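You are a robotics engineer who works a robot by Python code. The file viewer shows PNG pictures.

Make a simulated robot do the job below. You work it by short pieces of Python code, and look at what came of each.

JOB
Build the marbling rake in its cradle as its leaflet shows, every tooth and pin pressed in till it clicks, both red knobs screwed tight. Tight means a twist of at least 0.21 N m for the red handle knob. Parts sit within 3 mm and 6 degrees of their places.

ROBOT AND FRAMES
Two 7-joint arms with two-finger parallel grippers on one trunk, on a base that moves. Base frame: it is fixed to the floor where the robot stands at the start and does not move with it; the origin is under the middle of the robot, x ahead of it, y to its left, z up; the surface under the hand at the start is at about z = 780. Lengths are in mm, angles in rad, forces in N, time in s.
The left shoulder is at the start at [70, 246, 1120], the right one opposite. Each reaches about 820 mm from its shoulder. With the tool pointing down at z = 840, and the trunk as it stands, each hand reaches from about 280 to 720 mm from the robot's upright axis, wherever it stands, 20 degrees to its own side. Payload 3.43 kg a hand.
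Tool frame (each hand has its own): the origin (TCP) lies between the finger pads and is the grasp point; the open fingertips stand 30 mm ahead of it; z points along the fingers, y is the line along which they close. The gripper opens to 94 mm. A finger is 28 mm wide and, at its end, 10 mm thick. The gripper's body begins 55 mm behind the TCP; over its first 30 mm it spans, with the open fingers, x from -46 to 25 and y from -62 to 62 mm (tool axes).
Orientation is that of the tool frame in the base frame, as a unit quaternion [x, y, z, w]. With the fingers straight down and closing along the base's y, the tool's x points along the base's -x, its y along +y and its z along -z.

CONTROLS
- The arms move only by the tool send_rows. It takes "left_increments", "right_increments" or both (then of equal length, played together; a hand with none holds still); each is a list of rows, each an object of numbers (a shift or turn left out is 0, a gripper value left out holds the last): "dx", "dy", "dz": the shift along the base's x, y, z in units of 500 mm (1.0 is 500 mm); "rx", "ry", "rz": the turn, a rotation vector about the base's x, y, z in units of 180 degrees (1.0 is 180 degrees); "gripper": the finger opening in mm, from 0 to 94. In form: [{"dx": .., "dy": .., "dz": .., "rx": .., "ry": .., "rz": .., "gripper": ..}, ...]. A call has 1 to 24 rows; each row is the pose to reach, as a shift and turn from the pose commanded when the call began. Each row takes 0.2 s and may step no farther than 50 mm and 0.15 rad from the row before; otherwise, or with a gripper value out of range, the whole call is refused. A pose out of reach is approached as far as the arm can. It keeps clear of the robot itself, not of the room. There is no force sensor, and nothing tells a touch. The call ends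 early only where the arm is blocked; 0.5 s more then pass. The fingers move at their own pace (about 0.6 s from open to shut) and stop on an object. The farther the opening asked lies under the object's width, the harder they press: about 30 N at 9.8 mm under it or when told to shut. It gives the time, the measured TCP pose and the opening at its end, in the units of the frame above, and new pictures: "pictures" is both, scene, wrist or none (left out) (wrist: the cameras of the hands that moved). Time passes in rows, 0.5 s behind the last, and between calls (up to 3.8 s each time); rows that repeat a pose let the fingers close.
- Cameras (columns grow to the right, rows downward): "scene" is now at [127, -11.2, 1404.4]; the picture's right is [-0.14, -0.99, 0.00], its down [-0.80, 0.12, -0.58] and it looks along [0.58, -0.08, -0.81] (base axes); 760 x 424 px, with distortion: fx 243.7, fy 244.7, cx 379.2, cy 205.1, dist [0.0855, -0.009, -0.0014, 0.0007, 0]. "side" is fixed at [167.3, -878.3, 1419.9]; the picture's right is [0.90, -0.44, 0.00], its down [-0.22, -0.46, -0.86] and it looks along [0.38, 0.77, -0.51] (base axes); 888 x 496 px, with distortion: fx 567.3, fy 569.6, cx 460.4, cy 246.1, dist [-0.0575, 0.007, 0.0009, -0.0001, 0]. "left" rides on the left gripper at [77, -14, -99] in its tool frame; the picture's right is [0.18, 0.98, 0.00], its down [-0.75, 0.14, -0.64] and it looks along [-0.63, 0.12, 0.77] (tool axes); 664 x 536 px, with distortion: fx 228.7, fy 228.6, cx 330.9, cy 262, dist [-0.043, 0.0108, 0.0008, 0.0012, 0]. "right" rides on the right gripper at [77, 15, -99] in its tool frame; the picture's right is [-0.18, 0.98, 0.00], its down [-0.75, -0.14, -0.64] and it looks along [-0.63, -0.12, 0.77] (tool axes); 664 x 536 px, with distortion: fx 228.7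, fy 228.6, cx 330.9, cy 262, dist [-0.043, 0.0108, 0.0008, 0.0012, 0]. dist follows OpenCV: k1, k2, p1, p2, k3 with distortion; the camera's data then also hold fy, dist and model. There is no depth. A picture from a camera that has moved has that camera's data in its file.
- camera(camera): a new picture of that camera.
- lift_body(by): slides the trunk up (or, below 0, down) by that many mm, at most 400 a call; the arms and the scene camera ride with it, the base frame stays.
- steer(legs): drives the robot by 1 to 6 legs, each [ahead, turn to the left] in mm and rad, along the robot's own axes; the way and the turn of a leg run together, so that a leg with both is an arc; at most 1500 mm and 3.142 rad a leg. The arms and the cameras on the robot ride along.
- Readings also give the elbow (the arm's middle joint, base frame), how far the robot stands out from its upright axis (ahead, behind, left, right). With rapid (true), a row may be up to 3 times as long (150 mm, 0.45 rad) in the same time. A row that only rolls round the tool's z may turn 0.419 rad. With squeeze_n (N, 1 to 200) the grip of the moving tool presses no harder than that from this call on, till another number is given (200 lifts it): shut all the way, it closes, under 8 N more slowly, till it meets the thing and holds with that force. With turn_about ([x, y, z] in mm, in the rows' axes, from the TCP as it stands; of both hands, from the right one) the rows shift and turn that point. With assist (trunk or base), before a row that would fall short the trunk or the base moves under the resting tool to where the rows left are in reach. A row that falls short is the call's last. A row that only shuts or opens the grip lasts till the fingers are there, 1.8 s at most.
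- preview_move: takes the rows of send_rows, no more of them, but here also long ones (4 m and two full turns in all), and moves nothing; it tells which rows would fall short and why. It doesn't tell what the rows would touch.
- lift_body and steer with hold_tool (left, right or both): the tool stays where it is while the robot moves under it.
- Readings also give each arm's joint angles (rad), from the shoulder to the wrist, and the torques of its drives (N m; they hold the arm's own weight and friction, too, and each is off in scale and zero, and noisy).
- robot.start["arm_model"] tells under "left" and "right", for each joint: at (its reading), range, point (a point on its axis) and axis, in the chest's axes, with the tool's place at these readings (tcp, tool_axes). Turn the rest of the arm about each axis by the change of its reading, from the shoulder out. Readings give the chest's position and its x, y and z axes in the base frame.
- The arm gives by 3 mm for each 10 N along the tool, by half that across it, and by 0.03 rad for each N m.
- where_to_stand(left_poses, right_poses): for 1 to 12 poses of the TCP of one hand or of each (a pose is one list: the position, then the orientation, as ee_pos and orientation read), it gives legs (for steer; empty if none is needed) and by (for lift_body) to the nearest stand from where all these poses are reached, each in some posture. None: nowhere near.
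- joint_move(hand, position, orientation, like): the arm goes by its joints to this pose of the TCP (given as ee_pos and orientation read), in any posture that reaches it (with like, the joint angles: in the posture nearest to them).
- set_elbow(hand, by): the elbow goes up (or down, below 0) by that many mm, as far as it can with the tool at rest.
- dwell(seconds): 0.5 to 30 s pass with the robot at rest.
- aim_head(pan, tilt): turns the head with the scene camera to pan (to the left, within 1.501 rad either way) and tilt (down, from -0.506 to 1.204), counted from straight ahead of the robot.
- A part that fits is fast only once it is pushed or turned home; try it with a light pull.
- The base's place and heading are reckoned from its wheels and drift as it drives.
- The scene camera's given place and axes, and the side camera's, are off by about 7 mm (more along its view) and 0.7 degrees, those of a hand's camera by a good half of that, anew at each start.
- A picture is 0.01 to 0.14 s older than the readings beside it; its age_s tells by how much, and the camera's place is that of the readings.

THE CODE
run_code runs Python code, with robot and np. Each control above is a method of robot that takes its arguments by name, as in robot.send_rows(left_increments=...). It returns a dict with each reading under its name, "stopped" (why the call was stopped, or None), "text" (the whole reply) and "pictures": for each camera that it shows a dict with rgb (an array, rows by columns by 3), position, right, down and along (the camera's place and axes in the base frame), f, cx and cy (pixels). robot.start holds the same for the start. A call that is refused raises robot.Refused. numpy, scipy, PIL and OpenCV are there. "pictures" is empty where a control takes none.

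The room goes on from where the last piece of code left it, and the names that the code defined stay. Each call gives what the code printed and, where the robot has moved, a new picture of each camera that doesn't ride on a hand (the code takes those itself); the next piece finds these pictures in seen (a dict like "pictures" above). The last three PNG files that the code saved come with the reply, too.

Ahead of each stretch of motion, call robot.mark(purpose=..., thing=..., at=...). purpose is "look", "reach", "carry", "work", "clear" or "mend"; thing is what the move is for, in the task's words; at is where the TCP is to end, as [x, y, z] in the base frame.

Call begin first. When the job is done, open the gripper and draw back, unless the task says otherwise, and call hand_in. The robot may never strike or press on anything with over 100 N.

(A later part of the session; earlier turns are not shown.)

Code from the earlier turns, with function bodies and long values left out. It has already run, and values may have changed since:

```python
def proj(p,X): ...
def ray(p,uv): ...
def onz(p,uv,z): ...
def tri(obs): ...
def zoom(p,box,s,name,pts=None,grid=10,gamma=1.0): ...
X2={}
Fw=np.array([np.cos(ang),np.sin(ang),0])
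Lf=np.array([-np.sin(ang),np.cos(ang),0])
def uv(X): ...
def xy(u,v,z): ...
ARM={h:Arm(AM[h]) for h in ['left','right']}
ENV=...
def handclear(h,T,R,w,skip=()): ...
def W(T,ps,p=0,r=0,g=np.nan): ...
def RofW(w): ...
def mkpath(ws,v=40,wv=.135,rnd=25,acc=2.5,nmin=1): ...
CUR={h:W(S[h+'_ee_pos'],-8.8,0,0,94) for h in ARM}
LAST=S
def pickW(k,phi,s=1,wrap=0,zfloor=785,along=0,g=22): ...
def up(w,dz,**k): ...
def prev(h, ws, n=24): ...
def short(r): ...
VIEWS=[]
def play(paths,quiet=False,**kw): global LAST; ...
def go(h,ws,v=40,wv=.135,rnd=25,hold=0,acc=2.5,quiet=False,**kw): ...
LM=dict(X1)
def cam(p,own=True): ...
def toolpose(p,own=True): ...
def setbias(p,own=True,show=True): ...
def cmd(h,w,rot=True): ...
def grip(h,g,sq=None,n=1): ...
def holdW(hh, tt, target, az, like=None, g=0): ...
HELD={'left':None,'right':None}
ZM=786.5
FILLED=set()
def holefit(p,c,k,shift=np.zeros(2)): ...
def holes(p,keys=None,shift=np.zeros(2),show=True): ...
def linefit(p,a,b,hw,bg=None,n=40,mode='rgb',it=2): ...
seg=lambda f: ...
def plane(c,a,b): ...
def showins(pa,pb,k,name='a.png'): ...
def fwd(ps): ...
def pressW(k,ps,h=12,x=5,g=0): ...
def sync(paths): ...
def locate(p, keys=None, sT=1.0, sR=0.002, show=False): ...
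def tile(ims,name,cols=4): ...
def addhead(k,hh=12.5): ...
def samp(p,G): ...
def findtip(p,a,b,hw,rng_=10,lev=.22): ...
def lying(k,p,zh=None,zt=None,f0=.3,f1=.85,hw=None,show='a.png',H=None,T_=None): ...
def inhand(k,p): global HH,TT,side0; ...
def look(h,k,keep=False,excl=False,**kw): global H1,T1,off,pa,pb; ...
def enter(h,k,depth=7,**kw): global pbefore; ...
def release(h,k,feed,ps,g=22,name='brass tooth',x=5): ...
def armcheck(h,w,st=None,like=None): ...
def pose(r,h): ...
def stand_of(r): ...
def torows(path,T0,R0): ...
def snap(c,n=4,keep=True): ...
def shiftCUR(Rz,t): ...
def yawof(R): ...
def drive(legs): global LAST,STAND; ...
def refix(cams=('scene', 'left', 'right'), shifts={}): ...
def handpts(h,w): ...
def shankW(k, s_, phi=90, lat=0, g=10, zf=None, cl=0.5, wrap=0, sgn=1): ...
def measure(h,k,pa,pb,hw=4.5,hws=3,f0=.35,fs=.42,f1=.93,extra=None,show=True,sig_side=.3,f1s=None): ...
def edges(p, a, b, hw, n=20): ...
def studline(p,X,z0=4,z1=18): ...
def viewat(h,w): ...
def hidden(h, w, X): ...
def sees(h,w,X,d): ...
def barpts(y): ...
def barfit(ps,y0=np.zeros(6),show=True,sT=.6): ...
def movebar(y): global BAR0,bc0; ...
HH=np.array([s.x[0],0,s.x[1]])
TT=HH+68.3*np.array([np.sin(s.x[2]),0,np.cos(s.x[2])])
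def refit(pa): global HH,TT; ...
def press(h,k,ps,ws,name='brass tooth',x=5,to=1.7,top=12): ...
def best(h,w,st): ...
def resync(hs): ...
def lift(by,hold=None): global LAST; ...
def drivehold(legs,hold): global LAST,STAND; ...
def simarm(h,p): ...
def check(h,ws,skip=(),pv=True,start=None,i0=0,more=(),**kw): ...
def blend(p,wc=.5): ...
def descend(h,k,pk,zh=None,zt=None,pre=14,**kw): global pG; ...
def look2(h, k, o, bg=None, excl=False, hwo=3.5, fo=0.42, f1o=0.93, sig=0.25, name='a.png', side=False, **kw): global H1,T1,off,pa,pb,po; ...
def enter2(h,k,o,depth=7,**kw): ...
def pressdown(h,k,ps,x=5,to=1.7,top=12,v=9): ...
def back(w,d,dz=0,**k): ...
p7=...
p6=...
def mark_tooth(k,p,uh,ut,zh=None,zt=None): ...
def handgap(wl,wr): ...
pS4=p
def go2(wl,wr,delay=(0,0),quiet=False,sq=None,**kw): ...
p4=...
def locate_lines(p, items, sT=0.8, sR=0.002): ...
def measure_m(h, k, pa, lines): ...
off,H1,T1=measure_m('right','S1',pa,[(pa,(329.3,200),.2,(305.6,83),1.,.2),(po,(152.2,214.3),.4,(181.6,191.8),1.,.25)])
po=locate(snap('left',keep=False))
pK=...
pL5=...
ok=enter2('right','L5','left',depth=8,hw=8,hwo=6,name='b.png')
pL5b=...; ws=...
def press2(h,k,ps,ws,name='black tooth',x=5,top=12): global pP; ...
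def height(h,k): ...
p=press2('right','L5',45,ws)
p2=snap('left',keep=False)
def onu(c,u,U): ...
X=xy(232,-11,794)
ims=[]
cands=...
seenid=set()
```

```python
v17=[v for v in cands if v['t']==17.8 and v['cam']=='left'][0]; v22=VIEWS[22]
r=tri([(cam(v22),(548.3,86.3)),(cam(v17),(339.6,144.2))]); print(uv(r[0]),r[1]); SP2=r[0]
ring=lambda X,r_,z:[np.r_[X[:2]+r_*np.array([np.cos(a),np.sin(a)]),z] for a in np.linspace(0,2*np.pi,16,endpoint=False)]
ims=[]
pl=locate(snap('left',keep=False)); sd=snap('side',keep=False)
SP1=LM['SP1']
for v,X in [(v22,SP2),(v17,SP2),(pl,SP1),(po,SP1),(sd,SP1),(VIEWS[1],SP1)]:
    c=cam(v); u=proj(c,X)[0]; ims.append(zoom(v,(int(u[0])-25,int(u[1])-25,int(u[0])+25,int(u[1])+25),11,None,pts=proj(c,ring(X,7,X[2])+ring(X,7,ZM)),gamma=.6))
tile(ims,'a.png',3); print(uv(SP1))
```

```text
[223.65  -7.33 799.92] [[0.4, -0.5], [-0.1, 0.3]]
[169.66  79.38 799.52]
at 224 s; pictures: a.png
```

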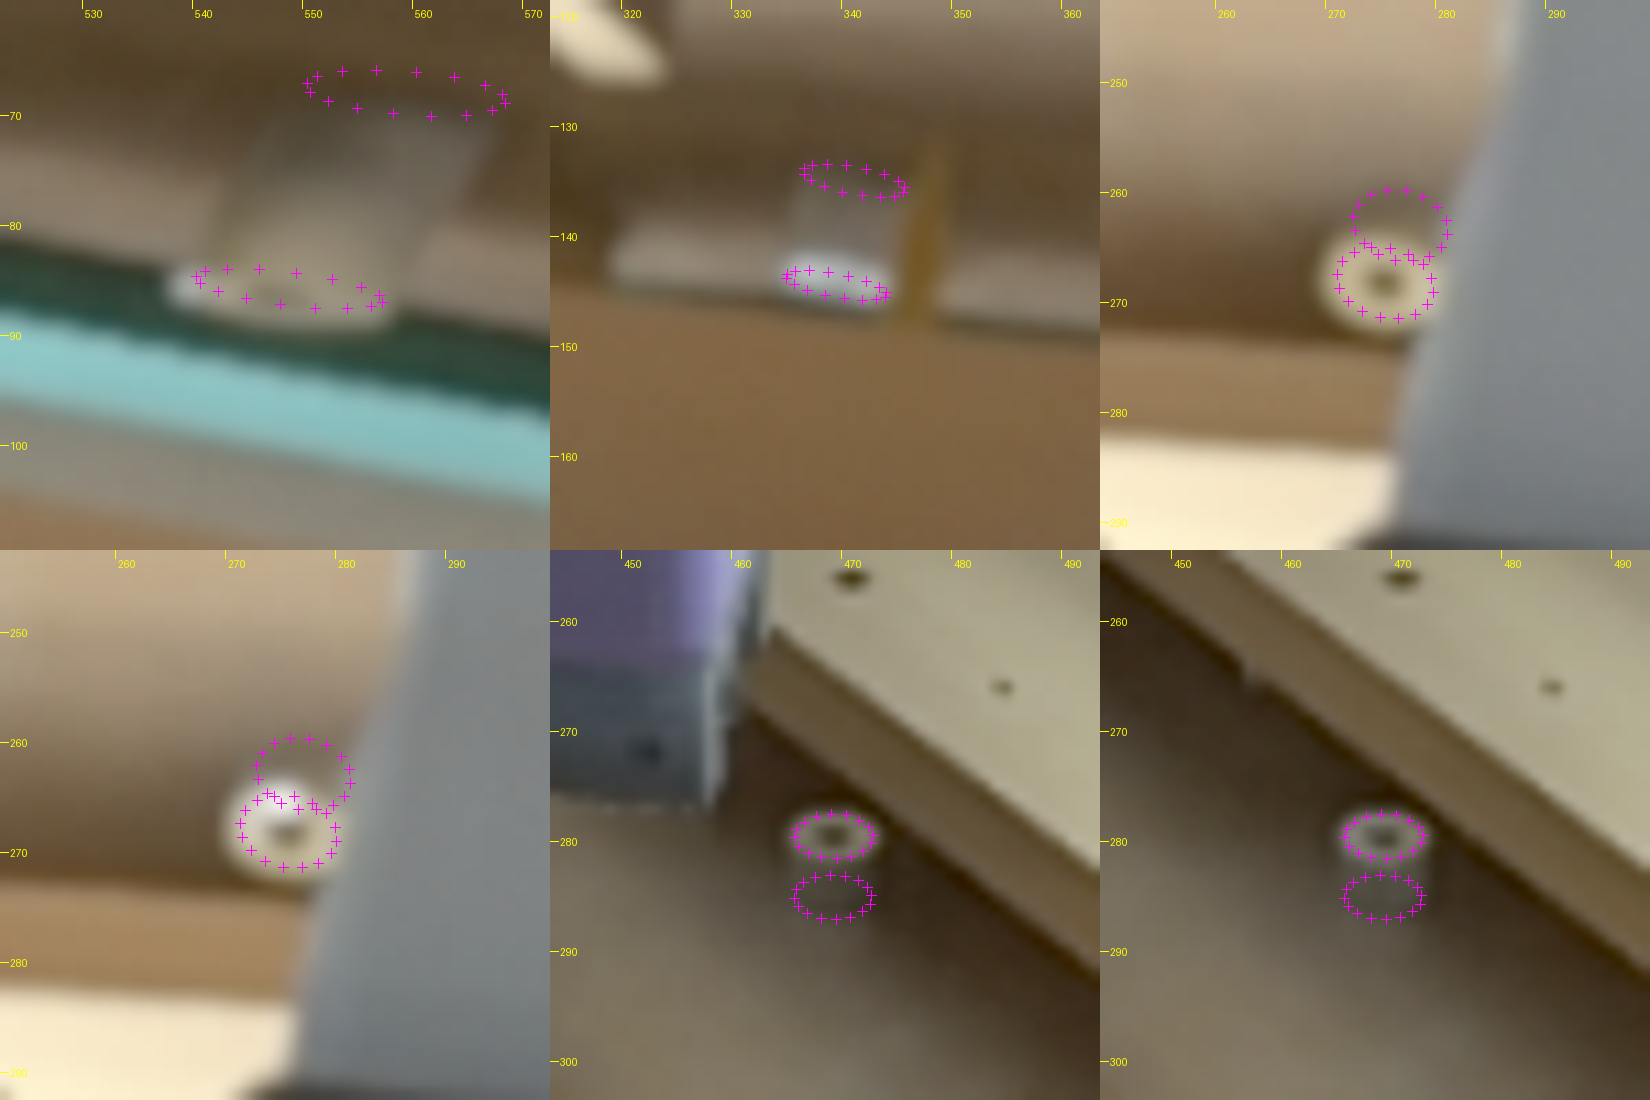

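```python
SP2=r[0].copy(); ENV['rack']=(160.5,262,-68,294,823,843.3); ENV['leg1']=(162,262,-68,-58,785,824); ENV['leg2']=(159.5,260,284,294,785,824)
for (u,v,z,ps) in [(-6,-61,965,45),(20,-50,965,30),(30,-50,965,20),(60,-40,965,25),(40,-60,960,10),(100,-30,965,30)]:
    w=W(xy(u,v,z),ps,0,0,22); print((u,v,z,ps),[sees('right',w,LM['L1']+[0,0,dz],fwd(-20)) for dz in(0,50)],handgap(pressW('L1',-10,60),w))
c=CUR['left']
for phi in (62,68,74):
    pk=pickW('K1',phi,zfloor=ZM,g=22); R=RofW(pk); hh,tt=R.T@(X2['K1h']-pk[:3]),R.T@(X2['K1t']-pk[:3]); iw=holdW(hh,tt,LM['L1']+[0,0,9],-15)
    print(phi,pk,handclear('left',pk[:3],R,22)); check('left',[up(pk,130),pk],more=[up(pk,140),up(iw,40),up(iw,-37),iw,pressW('L1',-10,60),pressW('L1',-10,2)])
```

```text
(-6, -61, 965, 45) [(array([451., 260.]), np.float64(5.3), np.float64(1.03)), (array([472., 294.]), np.float64(-3.1), np.float64(0.88))] 45.9
(20, -50, 965, 30) [(array([492., 206.]), np.float64(18.2), np.float64(0.81)), (array([526., 236.]), np.float64(10.6), np.float64(0.67))] 37.0
(30, -50, 965, 20) [(array([514., 167.]), np.float64(26.9), np.float64(0.7)), (array([560., 192.]), np.float64(22.1), np.float64(0.55))] 39.3
(60, -40, 965, 25) [(array([524., 143.]), np.float64(31.8), np.float64(0.67)), (array([577., 163.]), np.float64(28.1), np.float64(0.52))] 40.2
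(40, -60, 960, 10) [(array([550., 119.]), np.float64(35.9), np.float64(0.58)), (array([618., 133.]), np.float64(34.0), np.float64(0.43))] 51.5
(100, -30, 965, 30) [(array([554., 101.]), np.float64(38.9), np.float64(0.68)), (array([626., 109.]), np.float64(37.4), np.float64(0.5))] 53.8
62 [447.18  84.62 820.06 -40.79 -28.     0.    22.  ] ((np.float64(26.9), 'ce1'), (np.float64(6.3), 'ce1'))
12 rows; fingers 26.9 ce1 @9; body 6.3 ce1 @11 arm 92 q [ 1.17 -0.37  1.4   0.56 -0.99 -2.14  0.85] False row 6, 7, 24 (row 6: the arm would meet the robot's body; short by 55.0 mm and 0.0 rad; the last pose is in reach with the tr
68 [444.92  86.03 820.06 -40.79 -22.     0.    22.  ] ((np.float64(26.9), 'ce1'), (np.float64(5.8), 'ce1'))
12 rows; fingers 26.9 ce1 @9; body 5.8 ce1 @11 arm 88 q [ 1.02 -0.37  1.77  0.63 -1.38 -2.21  0.85] True row 24 (row 24: the arm would meet the robot's body; short by 19.0 mm and 0.017 rad; the last pose is in reach with the trunk
74 [442.67  87.43 819.7  -40.79 -16.     0.    22.  ] ((np.float64(26.9), 'ce1'), (np.float64(6.4), 'ce1'))
11 rows; fingers 26.9 ce1 @9; body 6.4 ce1 @10 arm 89 q [ 0.98 -0.24  1.78  0.88 -1.44 -2.16  0.9 ] True row 24 (row 24: the arm would meet the robot's body; short by 12.0 mm and 0.017 rad; the last pose is in reach with the trunk
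at 224 s; pictures: scene, side
```

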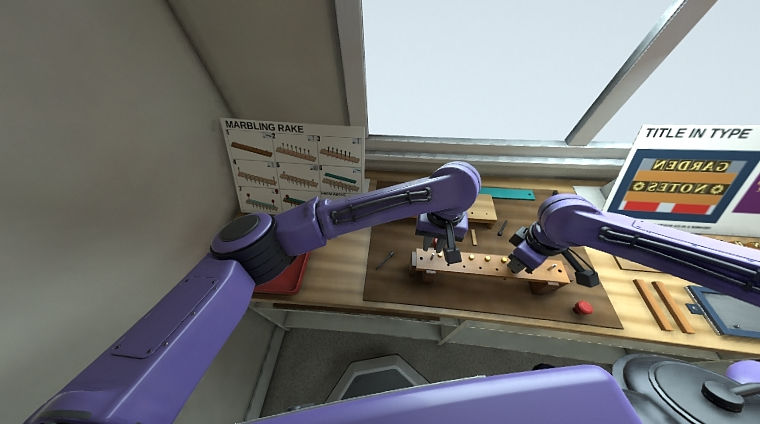

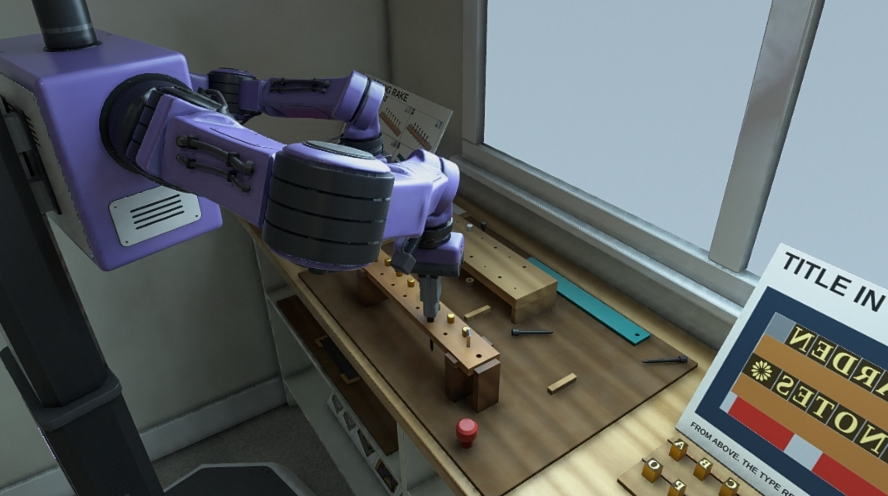

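```python
X2['K1h']=LM['K1h'].copy(); X2['K1t']=LM['K1t'].copy()
pk=pickW('K1',76,zfloor=ZM,g=22); pre=cmd('left',up(pk,45)); print(handclear('left',pk[:3],RofW(pk),22))
wl=[up(pre,95),pre]; wr=[up(CUR['right'],35),W(xy(30,-62,965),25,0,0,22)]
if check('left',wl,more=[pk]) and check('right',wr,i0=2):
    robot.mark(purpose='reach',thing='black tooth',at=pk[:3].tolist())
    go2(wl,wr)
    pK=blend(snap('left',keep=False)); u=proj(cam(pK),[X2[k] for k in('K1h','K1t')]); print(u)
    cs=[xy(a,b,867) for a in(-18.7,23.3) for b in(180,192)]+[xy(a,180,871.4) for a in(-26,30)]
    tile([zoom(pK,(280,100,400,250),7,None,pts=u,gamma=.7),zoom(pK,(60,150,360,420),4,None,pts=proj(cam(pK),cs),gamma=.7)],'a.png')
```

```text
((np.float64(25.6), 'ce1'), (np.float64(6.4), 'ce1'))
10 rows; fingers 27.4 ce1 @9; body 42.6 bar @9 arm 125 q [ 1.04 -0.18  1.8   1.03 -1.31 -2.26  1.04] True OK
6 rows; fingers 31.5 hS5 @2; body 101.5 stud2 @2 arm 157 q [ 1.    1.7   1.95  2.24 -1.13 -1.65  0.85] True OK
gap 110.8
t=226.5 left T=[443.66  84.12 864.6 ] err=[-1.52 -1.19 -0.33] rot=[0.05 0.04 0.15] w=22.3 q=[ 1.1  -0.15  1.73  1.06 -1.24 -2.22  1.05] elb=[-133.  474. 1077.] chest=1199.5 
t=226.5 right T=[ 480.96 -221.52  967.2 ] err=[0.83 0.16 2.2 ] rot=[0.08 0.14 0.14] w=21.7 q=[ 1.03  1.7   1.95  2.24 -1.11 -1.68  0.87] elb=[-226. -276. 1212.] chest=1199.5 
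[[326.9  224.01]
 [343.2  134.58]]
at 226 s; pictures: scene, side
```

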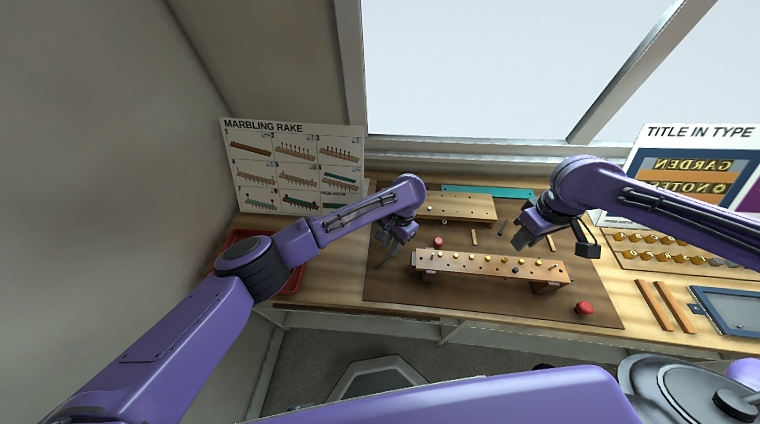

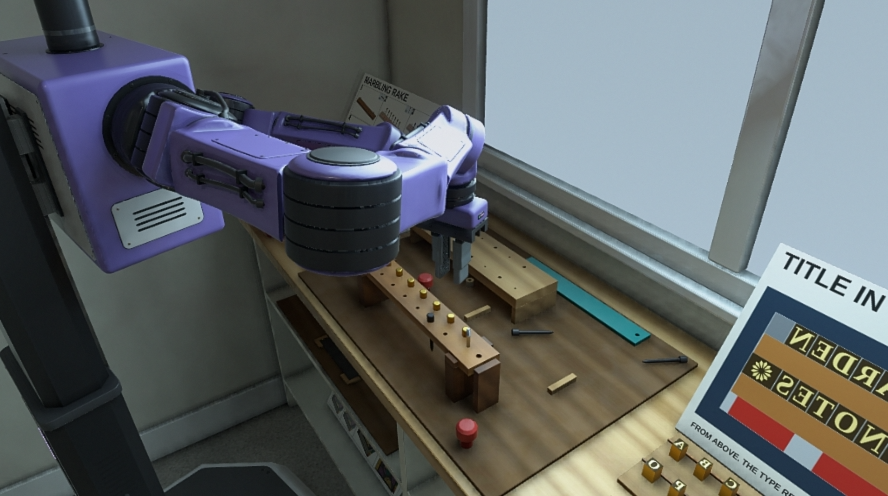

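```python
zoom(pK,(280,100,400,250),6,'a.png',pts=u,gamma=.7); zoom(pK,(60,150,360,420),3.5,'b.png',pts=proj(cam(pK),cs),gamma=.7)
```

```text
at 226 s; pictures: a.png, b.png
```

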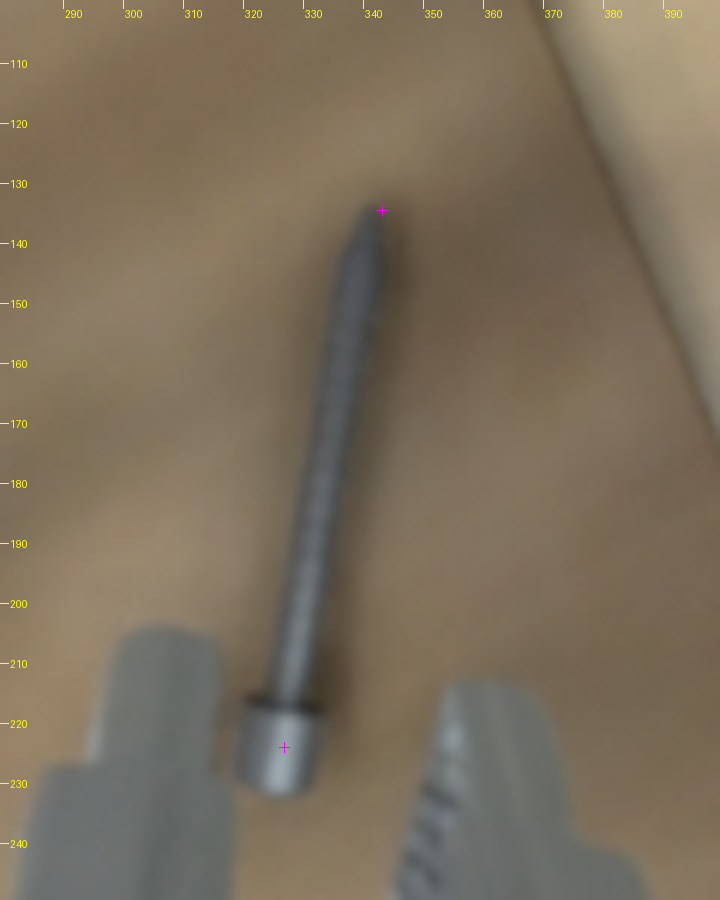

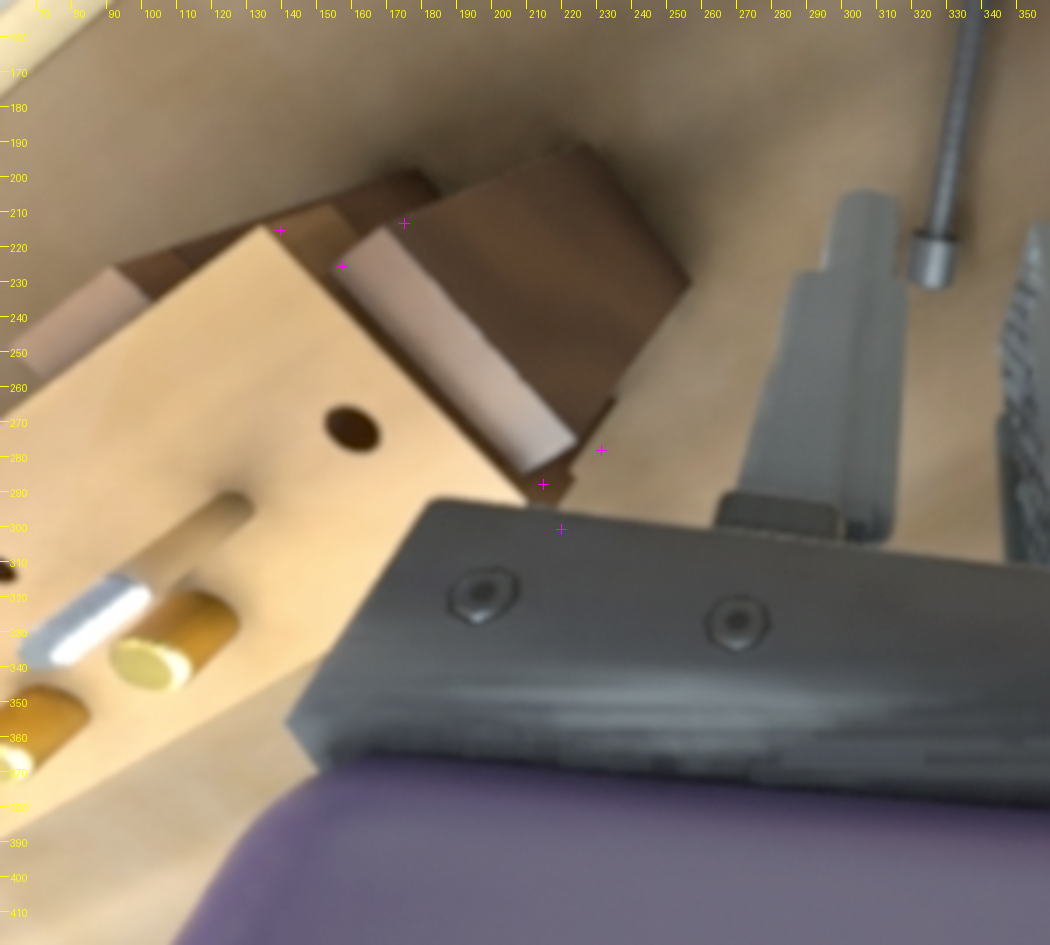

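```python
setbias(pK); mark_tooth('K1',pK,(326.3,224),(341.4,133.4))
pk=pickW('K1',76,zfloor=ZM-.3,g=22); c=cmd('left',pk)
if check('left',[up(c,14),c]):
    go('left',[up(c,14),c],v=16,acc=1.5)
    pG=blend(snap('left',keep=False)); T,R=toolpose(pG); print('in hand',R.T@(X2['K1h']-T),R.T@(X2['K1t']-T),LAST['left_joint torques'])
    zoom(pG,(280,90,400,260),6,'a.png',pts=proj(cam(pG),[X2[k] for k in('K1h','K1t')]),gamma=.7)
```

```text
bias [-1.16 -0.85 -0.36] [0.05 0.04 0.15] true-reading [ 0.36  0.35 -0.04]
K1 head moved [ 0.32 -0.59] tip [-1.21 -0.88] length 68.7
4 rows; fingers 26.8 ce1 @1; body 6.6 ce1 @3 arm 91 q [ 1.03 -0.2   1.72  0.94 -1.39 -2.08  0.92] True OK
t=227.9 left T=[444.26  83.92 821.2 ] err=[-1.6  -0.68  1.64] rot=[ 0.04  0.24 -0.04] w=22.2 q=[ 1.03 -0.2   1.71  0.94 -1.37 -2.09  0.93] elb=[-143.  458. 1060.] chest=1199.1 
in hand [-9.12 -0.14 26.76] [56.08 -0.36 46.07] [13.58, -3.5, 6.43, 1.92, -0.14, 0.05, 0.34]
at 228 s; pictures: scene, side, a.png
```

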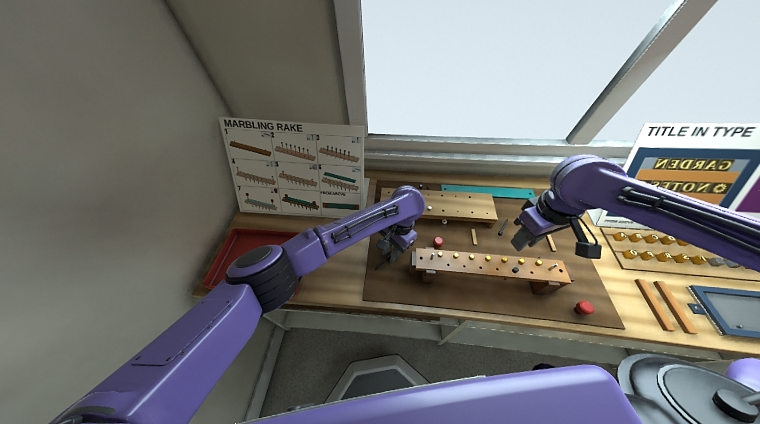

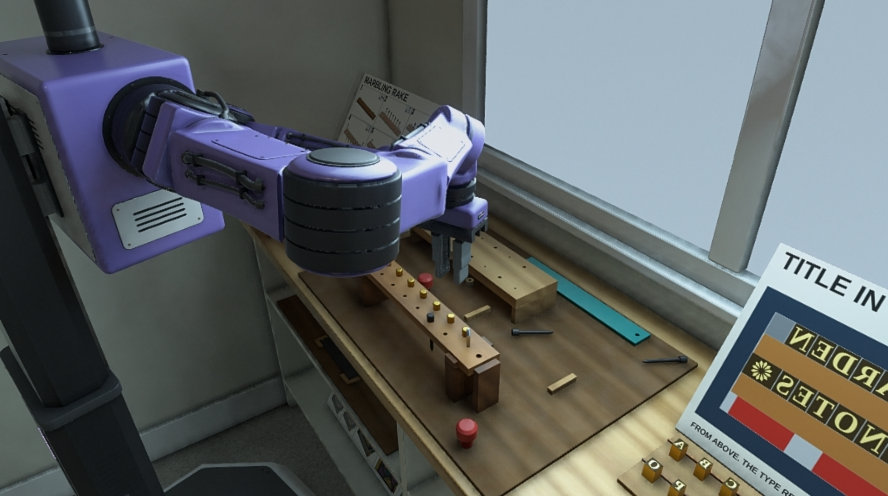

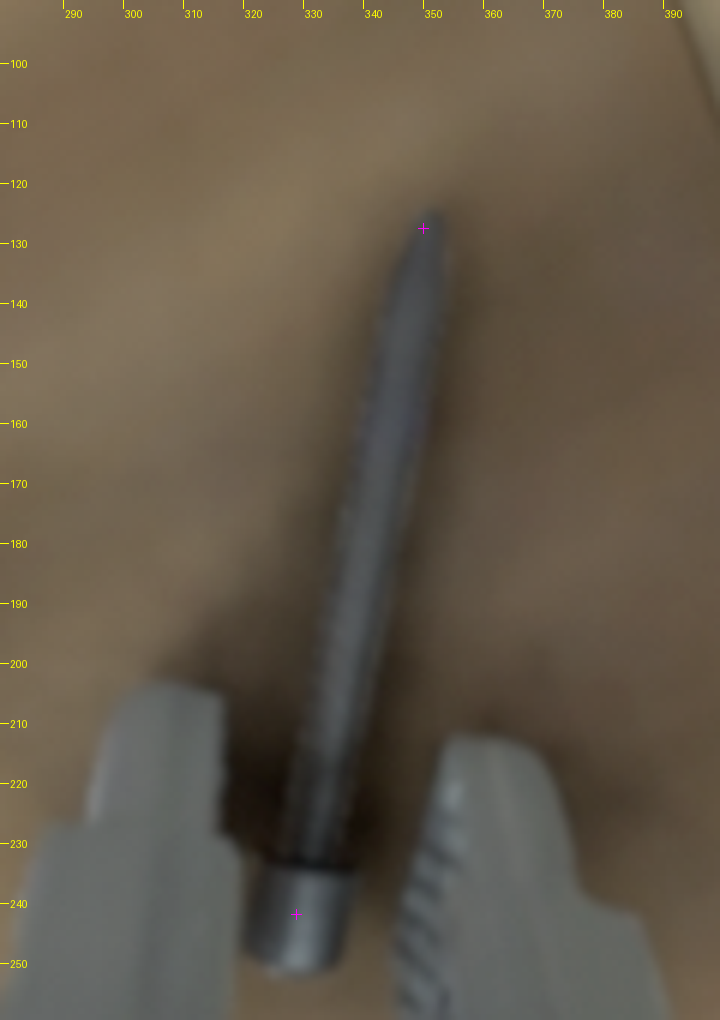

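```python
mark_tooth('K1',pG,(329.5,242),(351.2,124.5))
c=up(CUR['left'],-.5,g=0); play({'left':np.array([c])},squeeze_n=15); X2['K1h'][2]+=.5; X2['K1t'][2]+=.5
inhand('K1',pG)
p=snap('left',keep=False); T,R=toolpose(p); zoom(p,(280,90,400,260),5,'a.png',pts=proj(cam(p),[T+R@HH,T+R@TT]),gamma=.7)
c=CUR['left']
for az in (-25,-10,0):
    iw=cmd('left',holdW(HH,TT,LM['L1']+[0,0,9],az)); w1=up(c,110); w1[:3]+=Lf*8; lo=up(iw,-37)
    ws=[w1,W(xy(5,190,985),az-10,25,0,0),up(iw,45),iw]; print(az,handclear('left',lo[:3],RofW(lo),24)); check('left',ws,i0=2,more=[lo,up(iw,0),pressW('L1',az,60),pressW('L1',az,2)])
```

```text
K1 head moved [0.16 0.34] tip [-1.23  1.06] length 69.6
t=228.8 left T=[444.36  83.82 821.2 ] err=[-1.5  -0.78  2.14] rot=[ 0.07 -0.01 -0.18] w=11.0 q=[ 1.03 -0.19  1.71  0.95 -1.37 -2.09  0.93] elb=[-143.  460. 1061.] chest=1199.0 
in hand [-8.96  0.   26.28] [56.25  0.   45.56] angle 73.53174547778875
-25 ((np.float64(10.7), 'hS1'), (np.float64(52.2), 'bar'))
18 rows; fingers 32.7 stud1 @17; body 66.2 bar @2 held [6, 30, 55, 62, 61, 60, 62, 56, 54, 48, 35, 23, 19, 24, 37, 34, 17, 9] arm 96 q [ 1.27 -0.09  1.13  1.9  -2.83 -1.65  2.29] True row 24 (row 24: the arm would meet the robot's body; short by 35.0 mm and 0.0 rad; the last pose is in reach with the trunk m
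-10 ((np.float64(16.2), 'hS1'), (np.float64(62.8), 'cr1'))
19 rows; fingers 33.1 stud1 @18; body 64.3 bar @2 held [6, 29, 55, 61, 61, 60, 62, 56, 53, 51, 43, 30, 22, 20, 26, 38, 34, 17, 9] arm 96 q [ 1.   -0.18  1.25  1.76 -2.78 -1.98  2.31] True row 13, 14, 15, 16, 24 (row 13: the arm would meet the robot's body; short by 41.0 mm and 0.122 rad; the last pose is in reac
0 ((np.float64(17.7), 'bar'), (np.float64(70.6), 'cr1'))
20 rows; fingers 34.0 stud1 @19; body 63.2 bar @2 held [6, 29, 55, 61, 62, 60, 62, 57, 52, 51, 49, 39, 27, 21, 20, 27, 39, 33, 17, 9] arm 96 q [ 1.09 -0.35  1.19  1.63 -2.46 -2.25  2.62] True row 12, 13, 14, 15, 16, 24 (row 12: the arm would meet the robot's body; short by 11.0 mm and 0.087 rad; the last pose is in
at 229 s; pictures: scene, side, a.png
```

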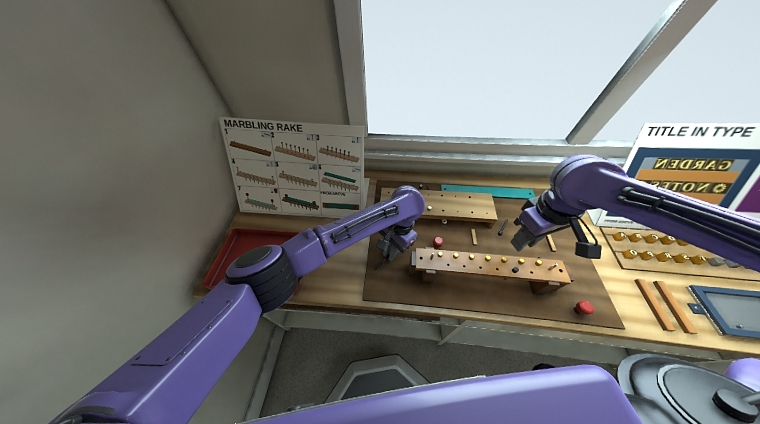

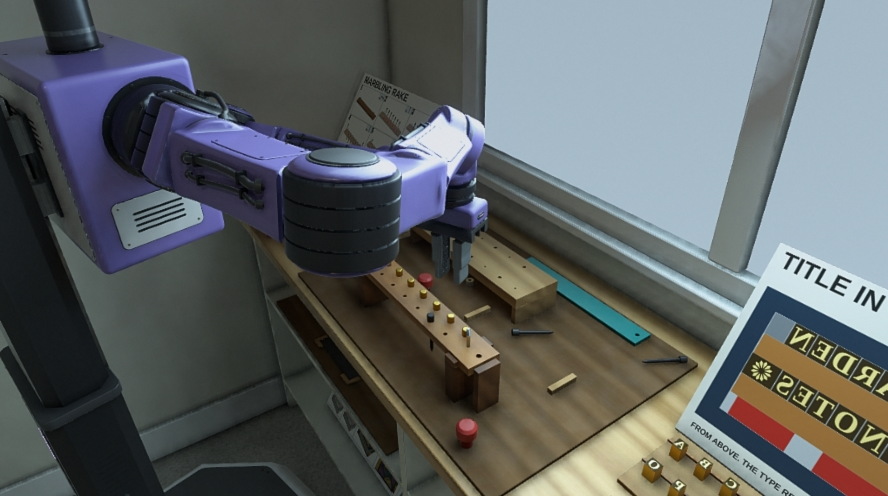

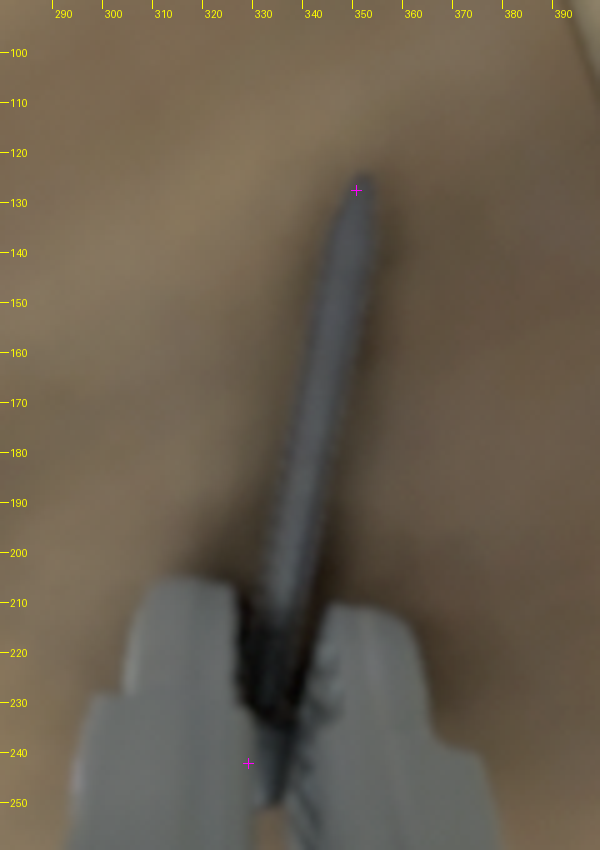

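```python
az=-33; iw=cmd('left',holdW(HH,TT,LM['L1']+[0,0,10],az)); lo=up(iw,-38); w1=up(c,115); w1[:3]+=Lf*8
ws=[w1,W(xy(5,190,990),az-5,25,0,0),up(iw,48),iw]; print(handclear('left',lo[:3],RofW(lo),24))
if check('left',ws,i0=2,more=[lo]):
    robot.mark(purpose='carry',thing='black tooth to its hole in the bar',at=iw[:3].tolist())
    go('left',ws)
    look2('left','L1','right',hw=8,hwo=6,f1=.88,f1o=.88)
```

```text
((np.float64(8.1), 'hS1'), (np.float64(43.6), 'bar'))
18 rows; fingers 33.2 stud1 @17; body 66.5 bar @2 held [6, 30, 55, 63, 64, 64, 67, 61, 59, 53, 39, 27, 22, 26, 39, 35, 18, 10] arm 96 q [ 1.54 -0.14  0.99  1.95 -2.83 -1.47  2.46] True OK
t=233.1 left T=[390.51 -59.53 949.3 ] err=[-0.98  0.29  0.68] rot=[-0.19  0.03 -0.04] w=11.0 q=[ 1.49 -0.11  1.01  1.95 -2.87 -1.47  2.42] elb=[-111.  495. 1162.] chest=1203.5 
bias [-1.05 -0.39  0.56] [-0.18  0.06 -0.02] true-reading [-0.07 -0.68 -0.12]
holes 5 8
left shift px [0.03 0.01] [-0.02 -0.  ] fit 0.03 width 8.9 hole res [ 0.01 -0.09]
right shift px [ 1.2  -1.97] [ 0.24 -0.37] fit 0.16 width 7.3 hole res [ 0.19 -0.23]
tip shift [-0.22  0.1 ] head shift [-1.02  0.24] sd [0.26 0.36] tip-hole [-0.17  0.21 10.96] lean deg [ 0.66 -0.35]
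at 233 s; pictures: scene, side, a.png
```

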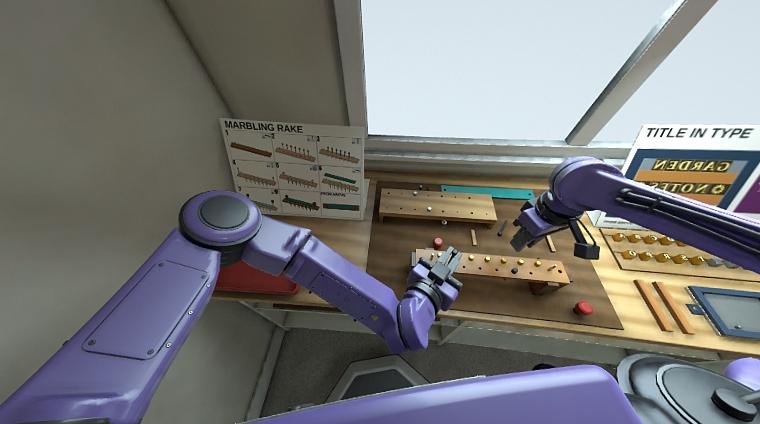

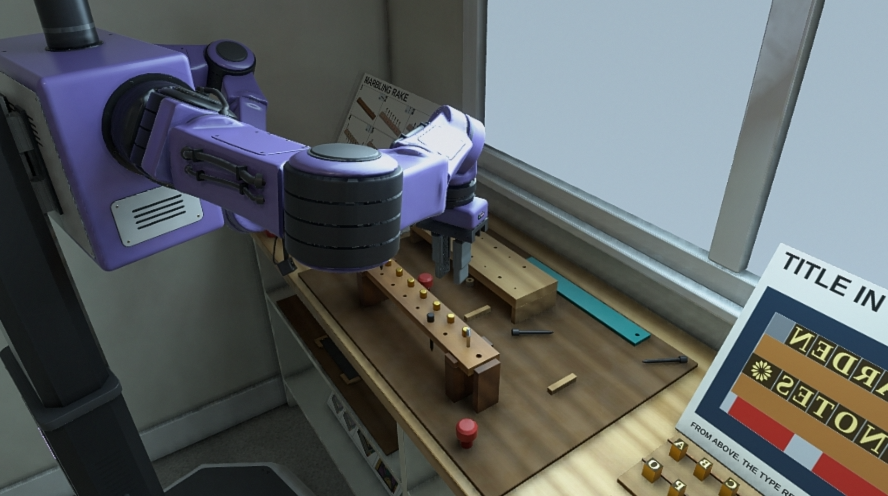

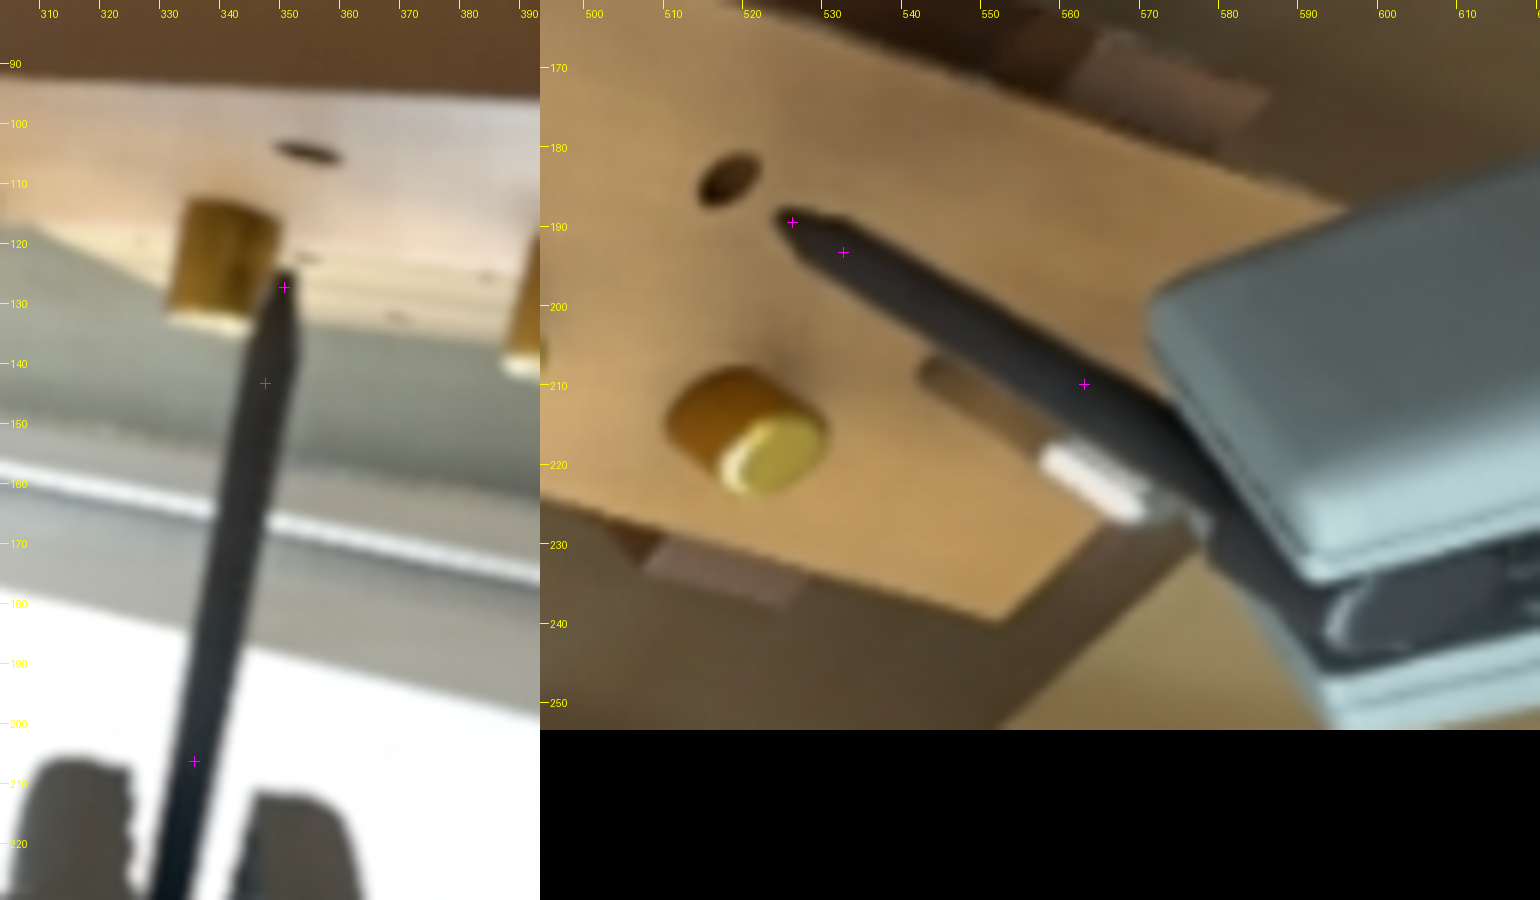

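```python
print(short(prev('left',[up(CUR['left'],-38)])))
ok=enter2('left','L1','right',depth=6.5,hw=8,hwo=6,name='b.png')
if ok:
    c=up(CUR['left'],-(26.5+off[2])); p=mkpath([CUR['left'],c],v=10,acc=1.5); play({'left':np.vstack([p,p[-1:]])},quiet=True); grip('left',24); HELD['left']=None; FILLED.add('L1')
    p1=snap('left',keep=False); p2=snap('right',keep=False); pL1=blend(p1)
    tile([zoom(p1,(240,60,440,280),4,None,gamma=.6,pts=proj(cam(p1),[SP2,SP1])),zoom(p2,(490,150,610,260),6.5,None)],'a.png')
```

```text
OK
t=234.8 left T=[390.92 -60.93 931.9 ] err=[-0.73 -0.89  0.74] rot=[-0.07  0.16  0.03] w=11.0 q=[ 1.52 -0.17  0.94  1.91 -2.86 -1.48  2.5 ] elb=[-108.  479. 1168.] chest=1202.2 
bias [-0.73 -0.89  0.74] [-0.07  0.16  0.03] true-reading [0. 0. 0.]
holes None 7
left shift px [0.1  0.02] [-0.03 -0.01] fit 0.03 width 8.7 hole res [0. 0.]
right shift px [ 0.72 -1.19] [ 0.58 -0.97] fit 0.02 width 7.9 hole res [0. 0.]
tip shift [-0.9   0.27] head shift [-0.63  0.25] sd [0.3 0.4] tip-hole [-0.68 -0.07 -6.38] lean deg [ 0.33 -0.21]
entered
t=236.7 left T=[390.34 -62.03 910.6 ] err=[-1.32 -2.   -0.44] rot=[-0.13 -0.15  0.02] w=23.9 q=[ 1.53 -0.24  0.87  1.86 -2.86 -1.49  2.61] elb=[-109.  462. 1176.] chest=1202.9
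at 237 s; pictures: scene, side, b.png, a.png
```

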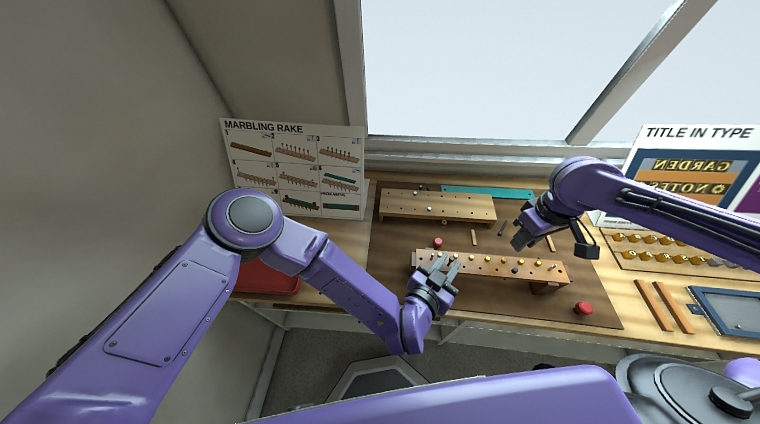

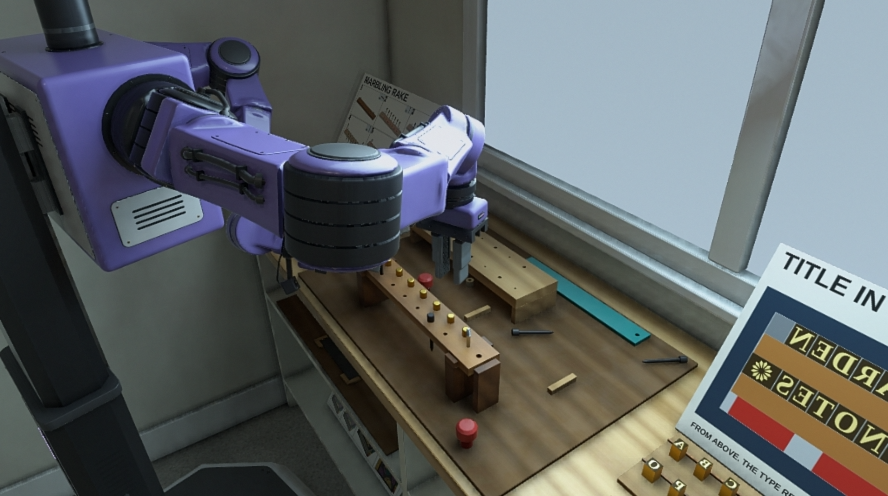

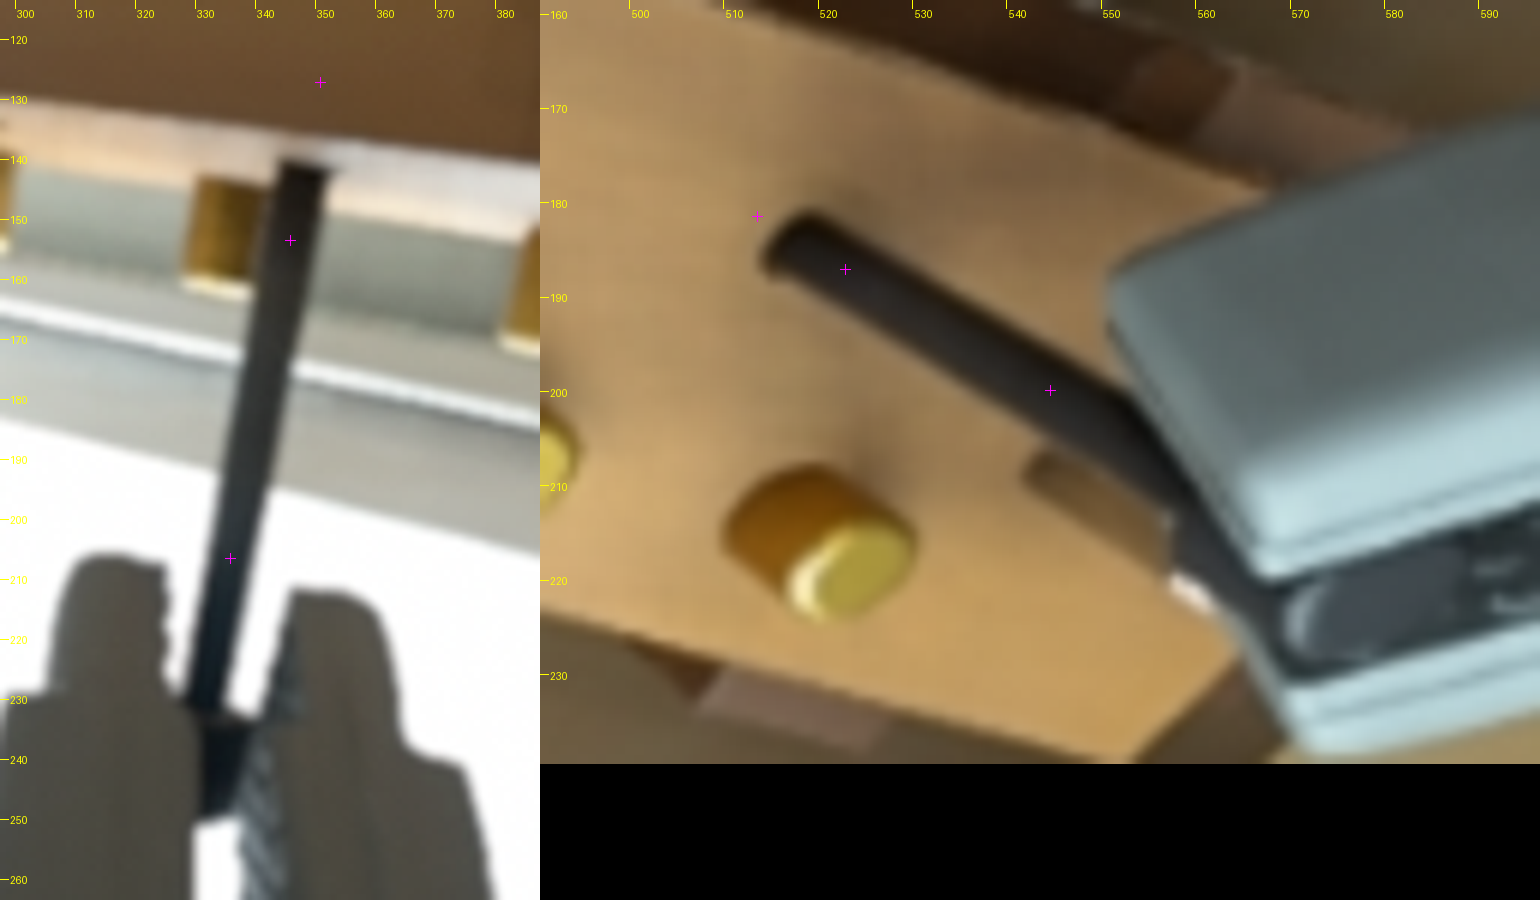

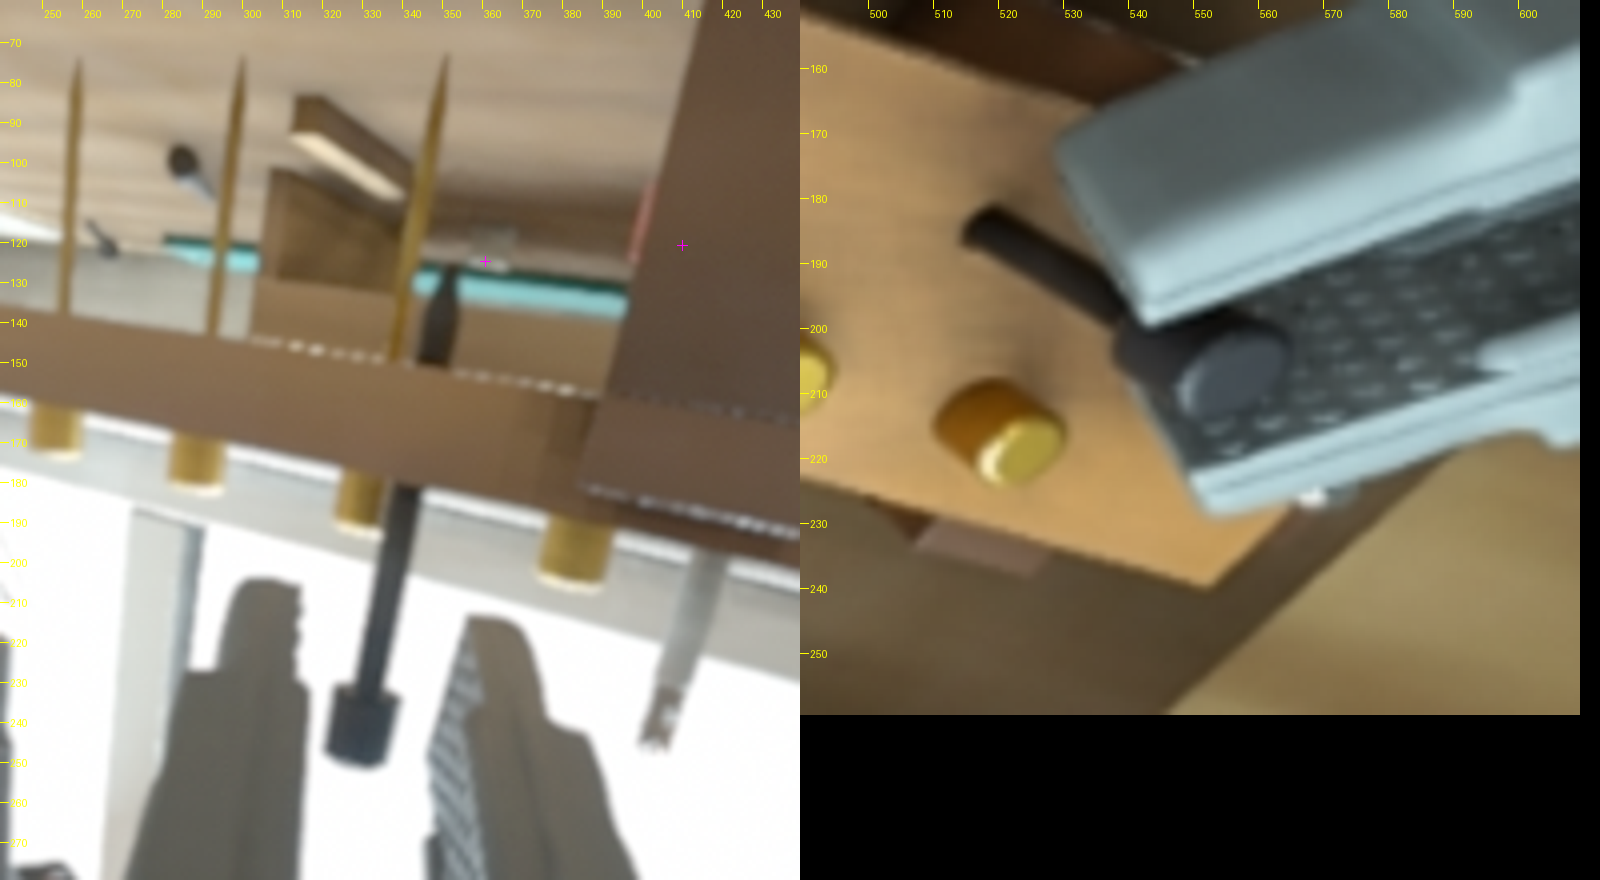

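```python
for (u,v,z,ps) in [(-40,250,975,-20),(-40,250,975,-30),(-30,245,990,-25),(-60,240,975,-20),(-20,250,1000,-25)]:
    w=W(xy(u,v,z),ps,0,0,22); print((u,v,z,ps),[sees('left',w,LM[k]+[0,0,dz],fwd(60)) for k,dz in(('L2',0),('L2',50),('L4',40),('L6',0),('L6',40))],handgap(w,pressW('L1',60,60)))
for ps in (25,45,70): print(ps,handclear('right',pressW('L1',ps,12)[:3],RofW(pressW('L1',ps,12)),0),armcheck('right',pressW('L1',ps,60)))
```

```text
(-40, 250, 975, -20) [(array([158., 242.]), np.float64(11.8), np.float64(1.13)), (array([128., 273.]), np.float64(9.5), np.float64(0.96)), (array([ 66., 276.]), np.float64(16.6), np.float64(1.1)), (array([ 39., 262.]), np.float64(20.9), np.float64(1.35)), (array([ -0., 286.]), np.float64(20.9), np.float64(1.17))] 43.8
(-40, 250, 975, -30) [(array([182., 264.]), np.float64(5.8), np.float64(1.29)), (array([158., 296.]), np.float64(1.3), np.float64(1.11)), (array([110., 305.]), np.float64(7.6), np.float64(1.31)), (array([ 90., 295.]), np.float64(11.6), np.float64(1.63)), (array([ 63., 320.]), np.float64(11.6), np.float64(1.46))] 43.8
(-30, 245, 990, -25) [(array([175., 238.]), np.float64(12.6), np.float64(1.25)), (array([149., 266.]), np.float64(7.1), np.float64(1.07)), (array([ 95., 275.]), np.float64(13.6), np.float64(1.24)), (array([ 71., 265.]), np.float64(17.5), np.float64(1.54)), (array([ 41., 288.]), np.float64(17.5), np.float64(1.37))] 39.1
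(-60, 240, 975, -20) [(array([177., 255.]), np.float64(8.1), np.float64(1.14)), (array([151., 287.]), np.float64(3.7), np.float64(0.98)), (array([ 90., 289.]), np.float64(12.3), np.float64(1.11)), (array([ 62., 273.]), np.float64(17.4), np.float64(1.36)), (array([ 28., 297.]), np.float64(17.4), np.float64(1.2))] 39.8
(-20, 250, 1000, -25) [(array([170., 227.]), np.float64(15.4), np.float64(1.3)), (array([144., 253.]), np.float64(10.3), np.float64(1.11)), (array([ 91., 263.]), np.float64(15.8), np.float64(1.29)), (array([ 68., 255.]), np.float64(19.2), np.float64(1.59)), (array([ 37., 277.]), np.float64(19.2), np.float64(1.41))] 40.5
25 ((np.float64(3.6), 'hS1'), (np.float64(65.1), 'stud1')) arm env 154..196 q4 2.35
45 ((np.float64(3.9), 'hS1'), (np.float64(65.1), 'stud1')) arm env 148..196 q4 2.35
70 ((np.float64(1.1), 'hS1'), (np.float64(65.1), 'stud1')) arm env 149..196 q4 2.36
at 237 s; pictures: none, as the robot has not moved
```

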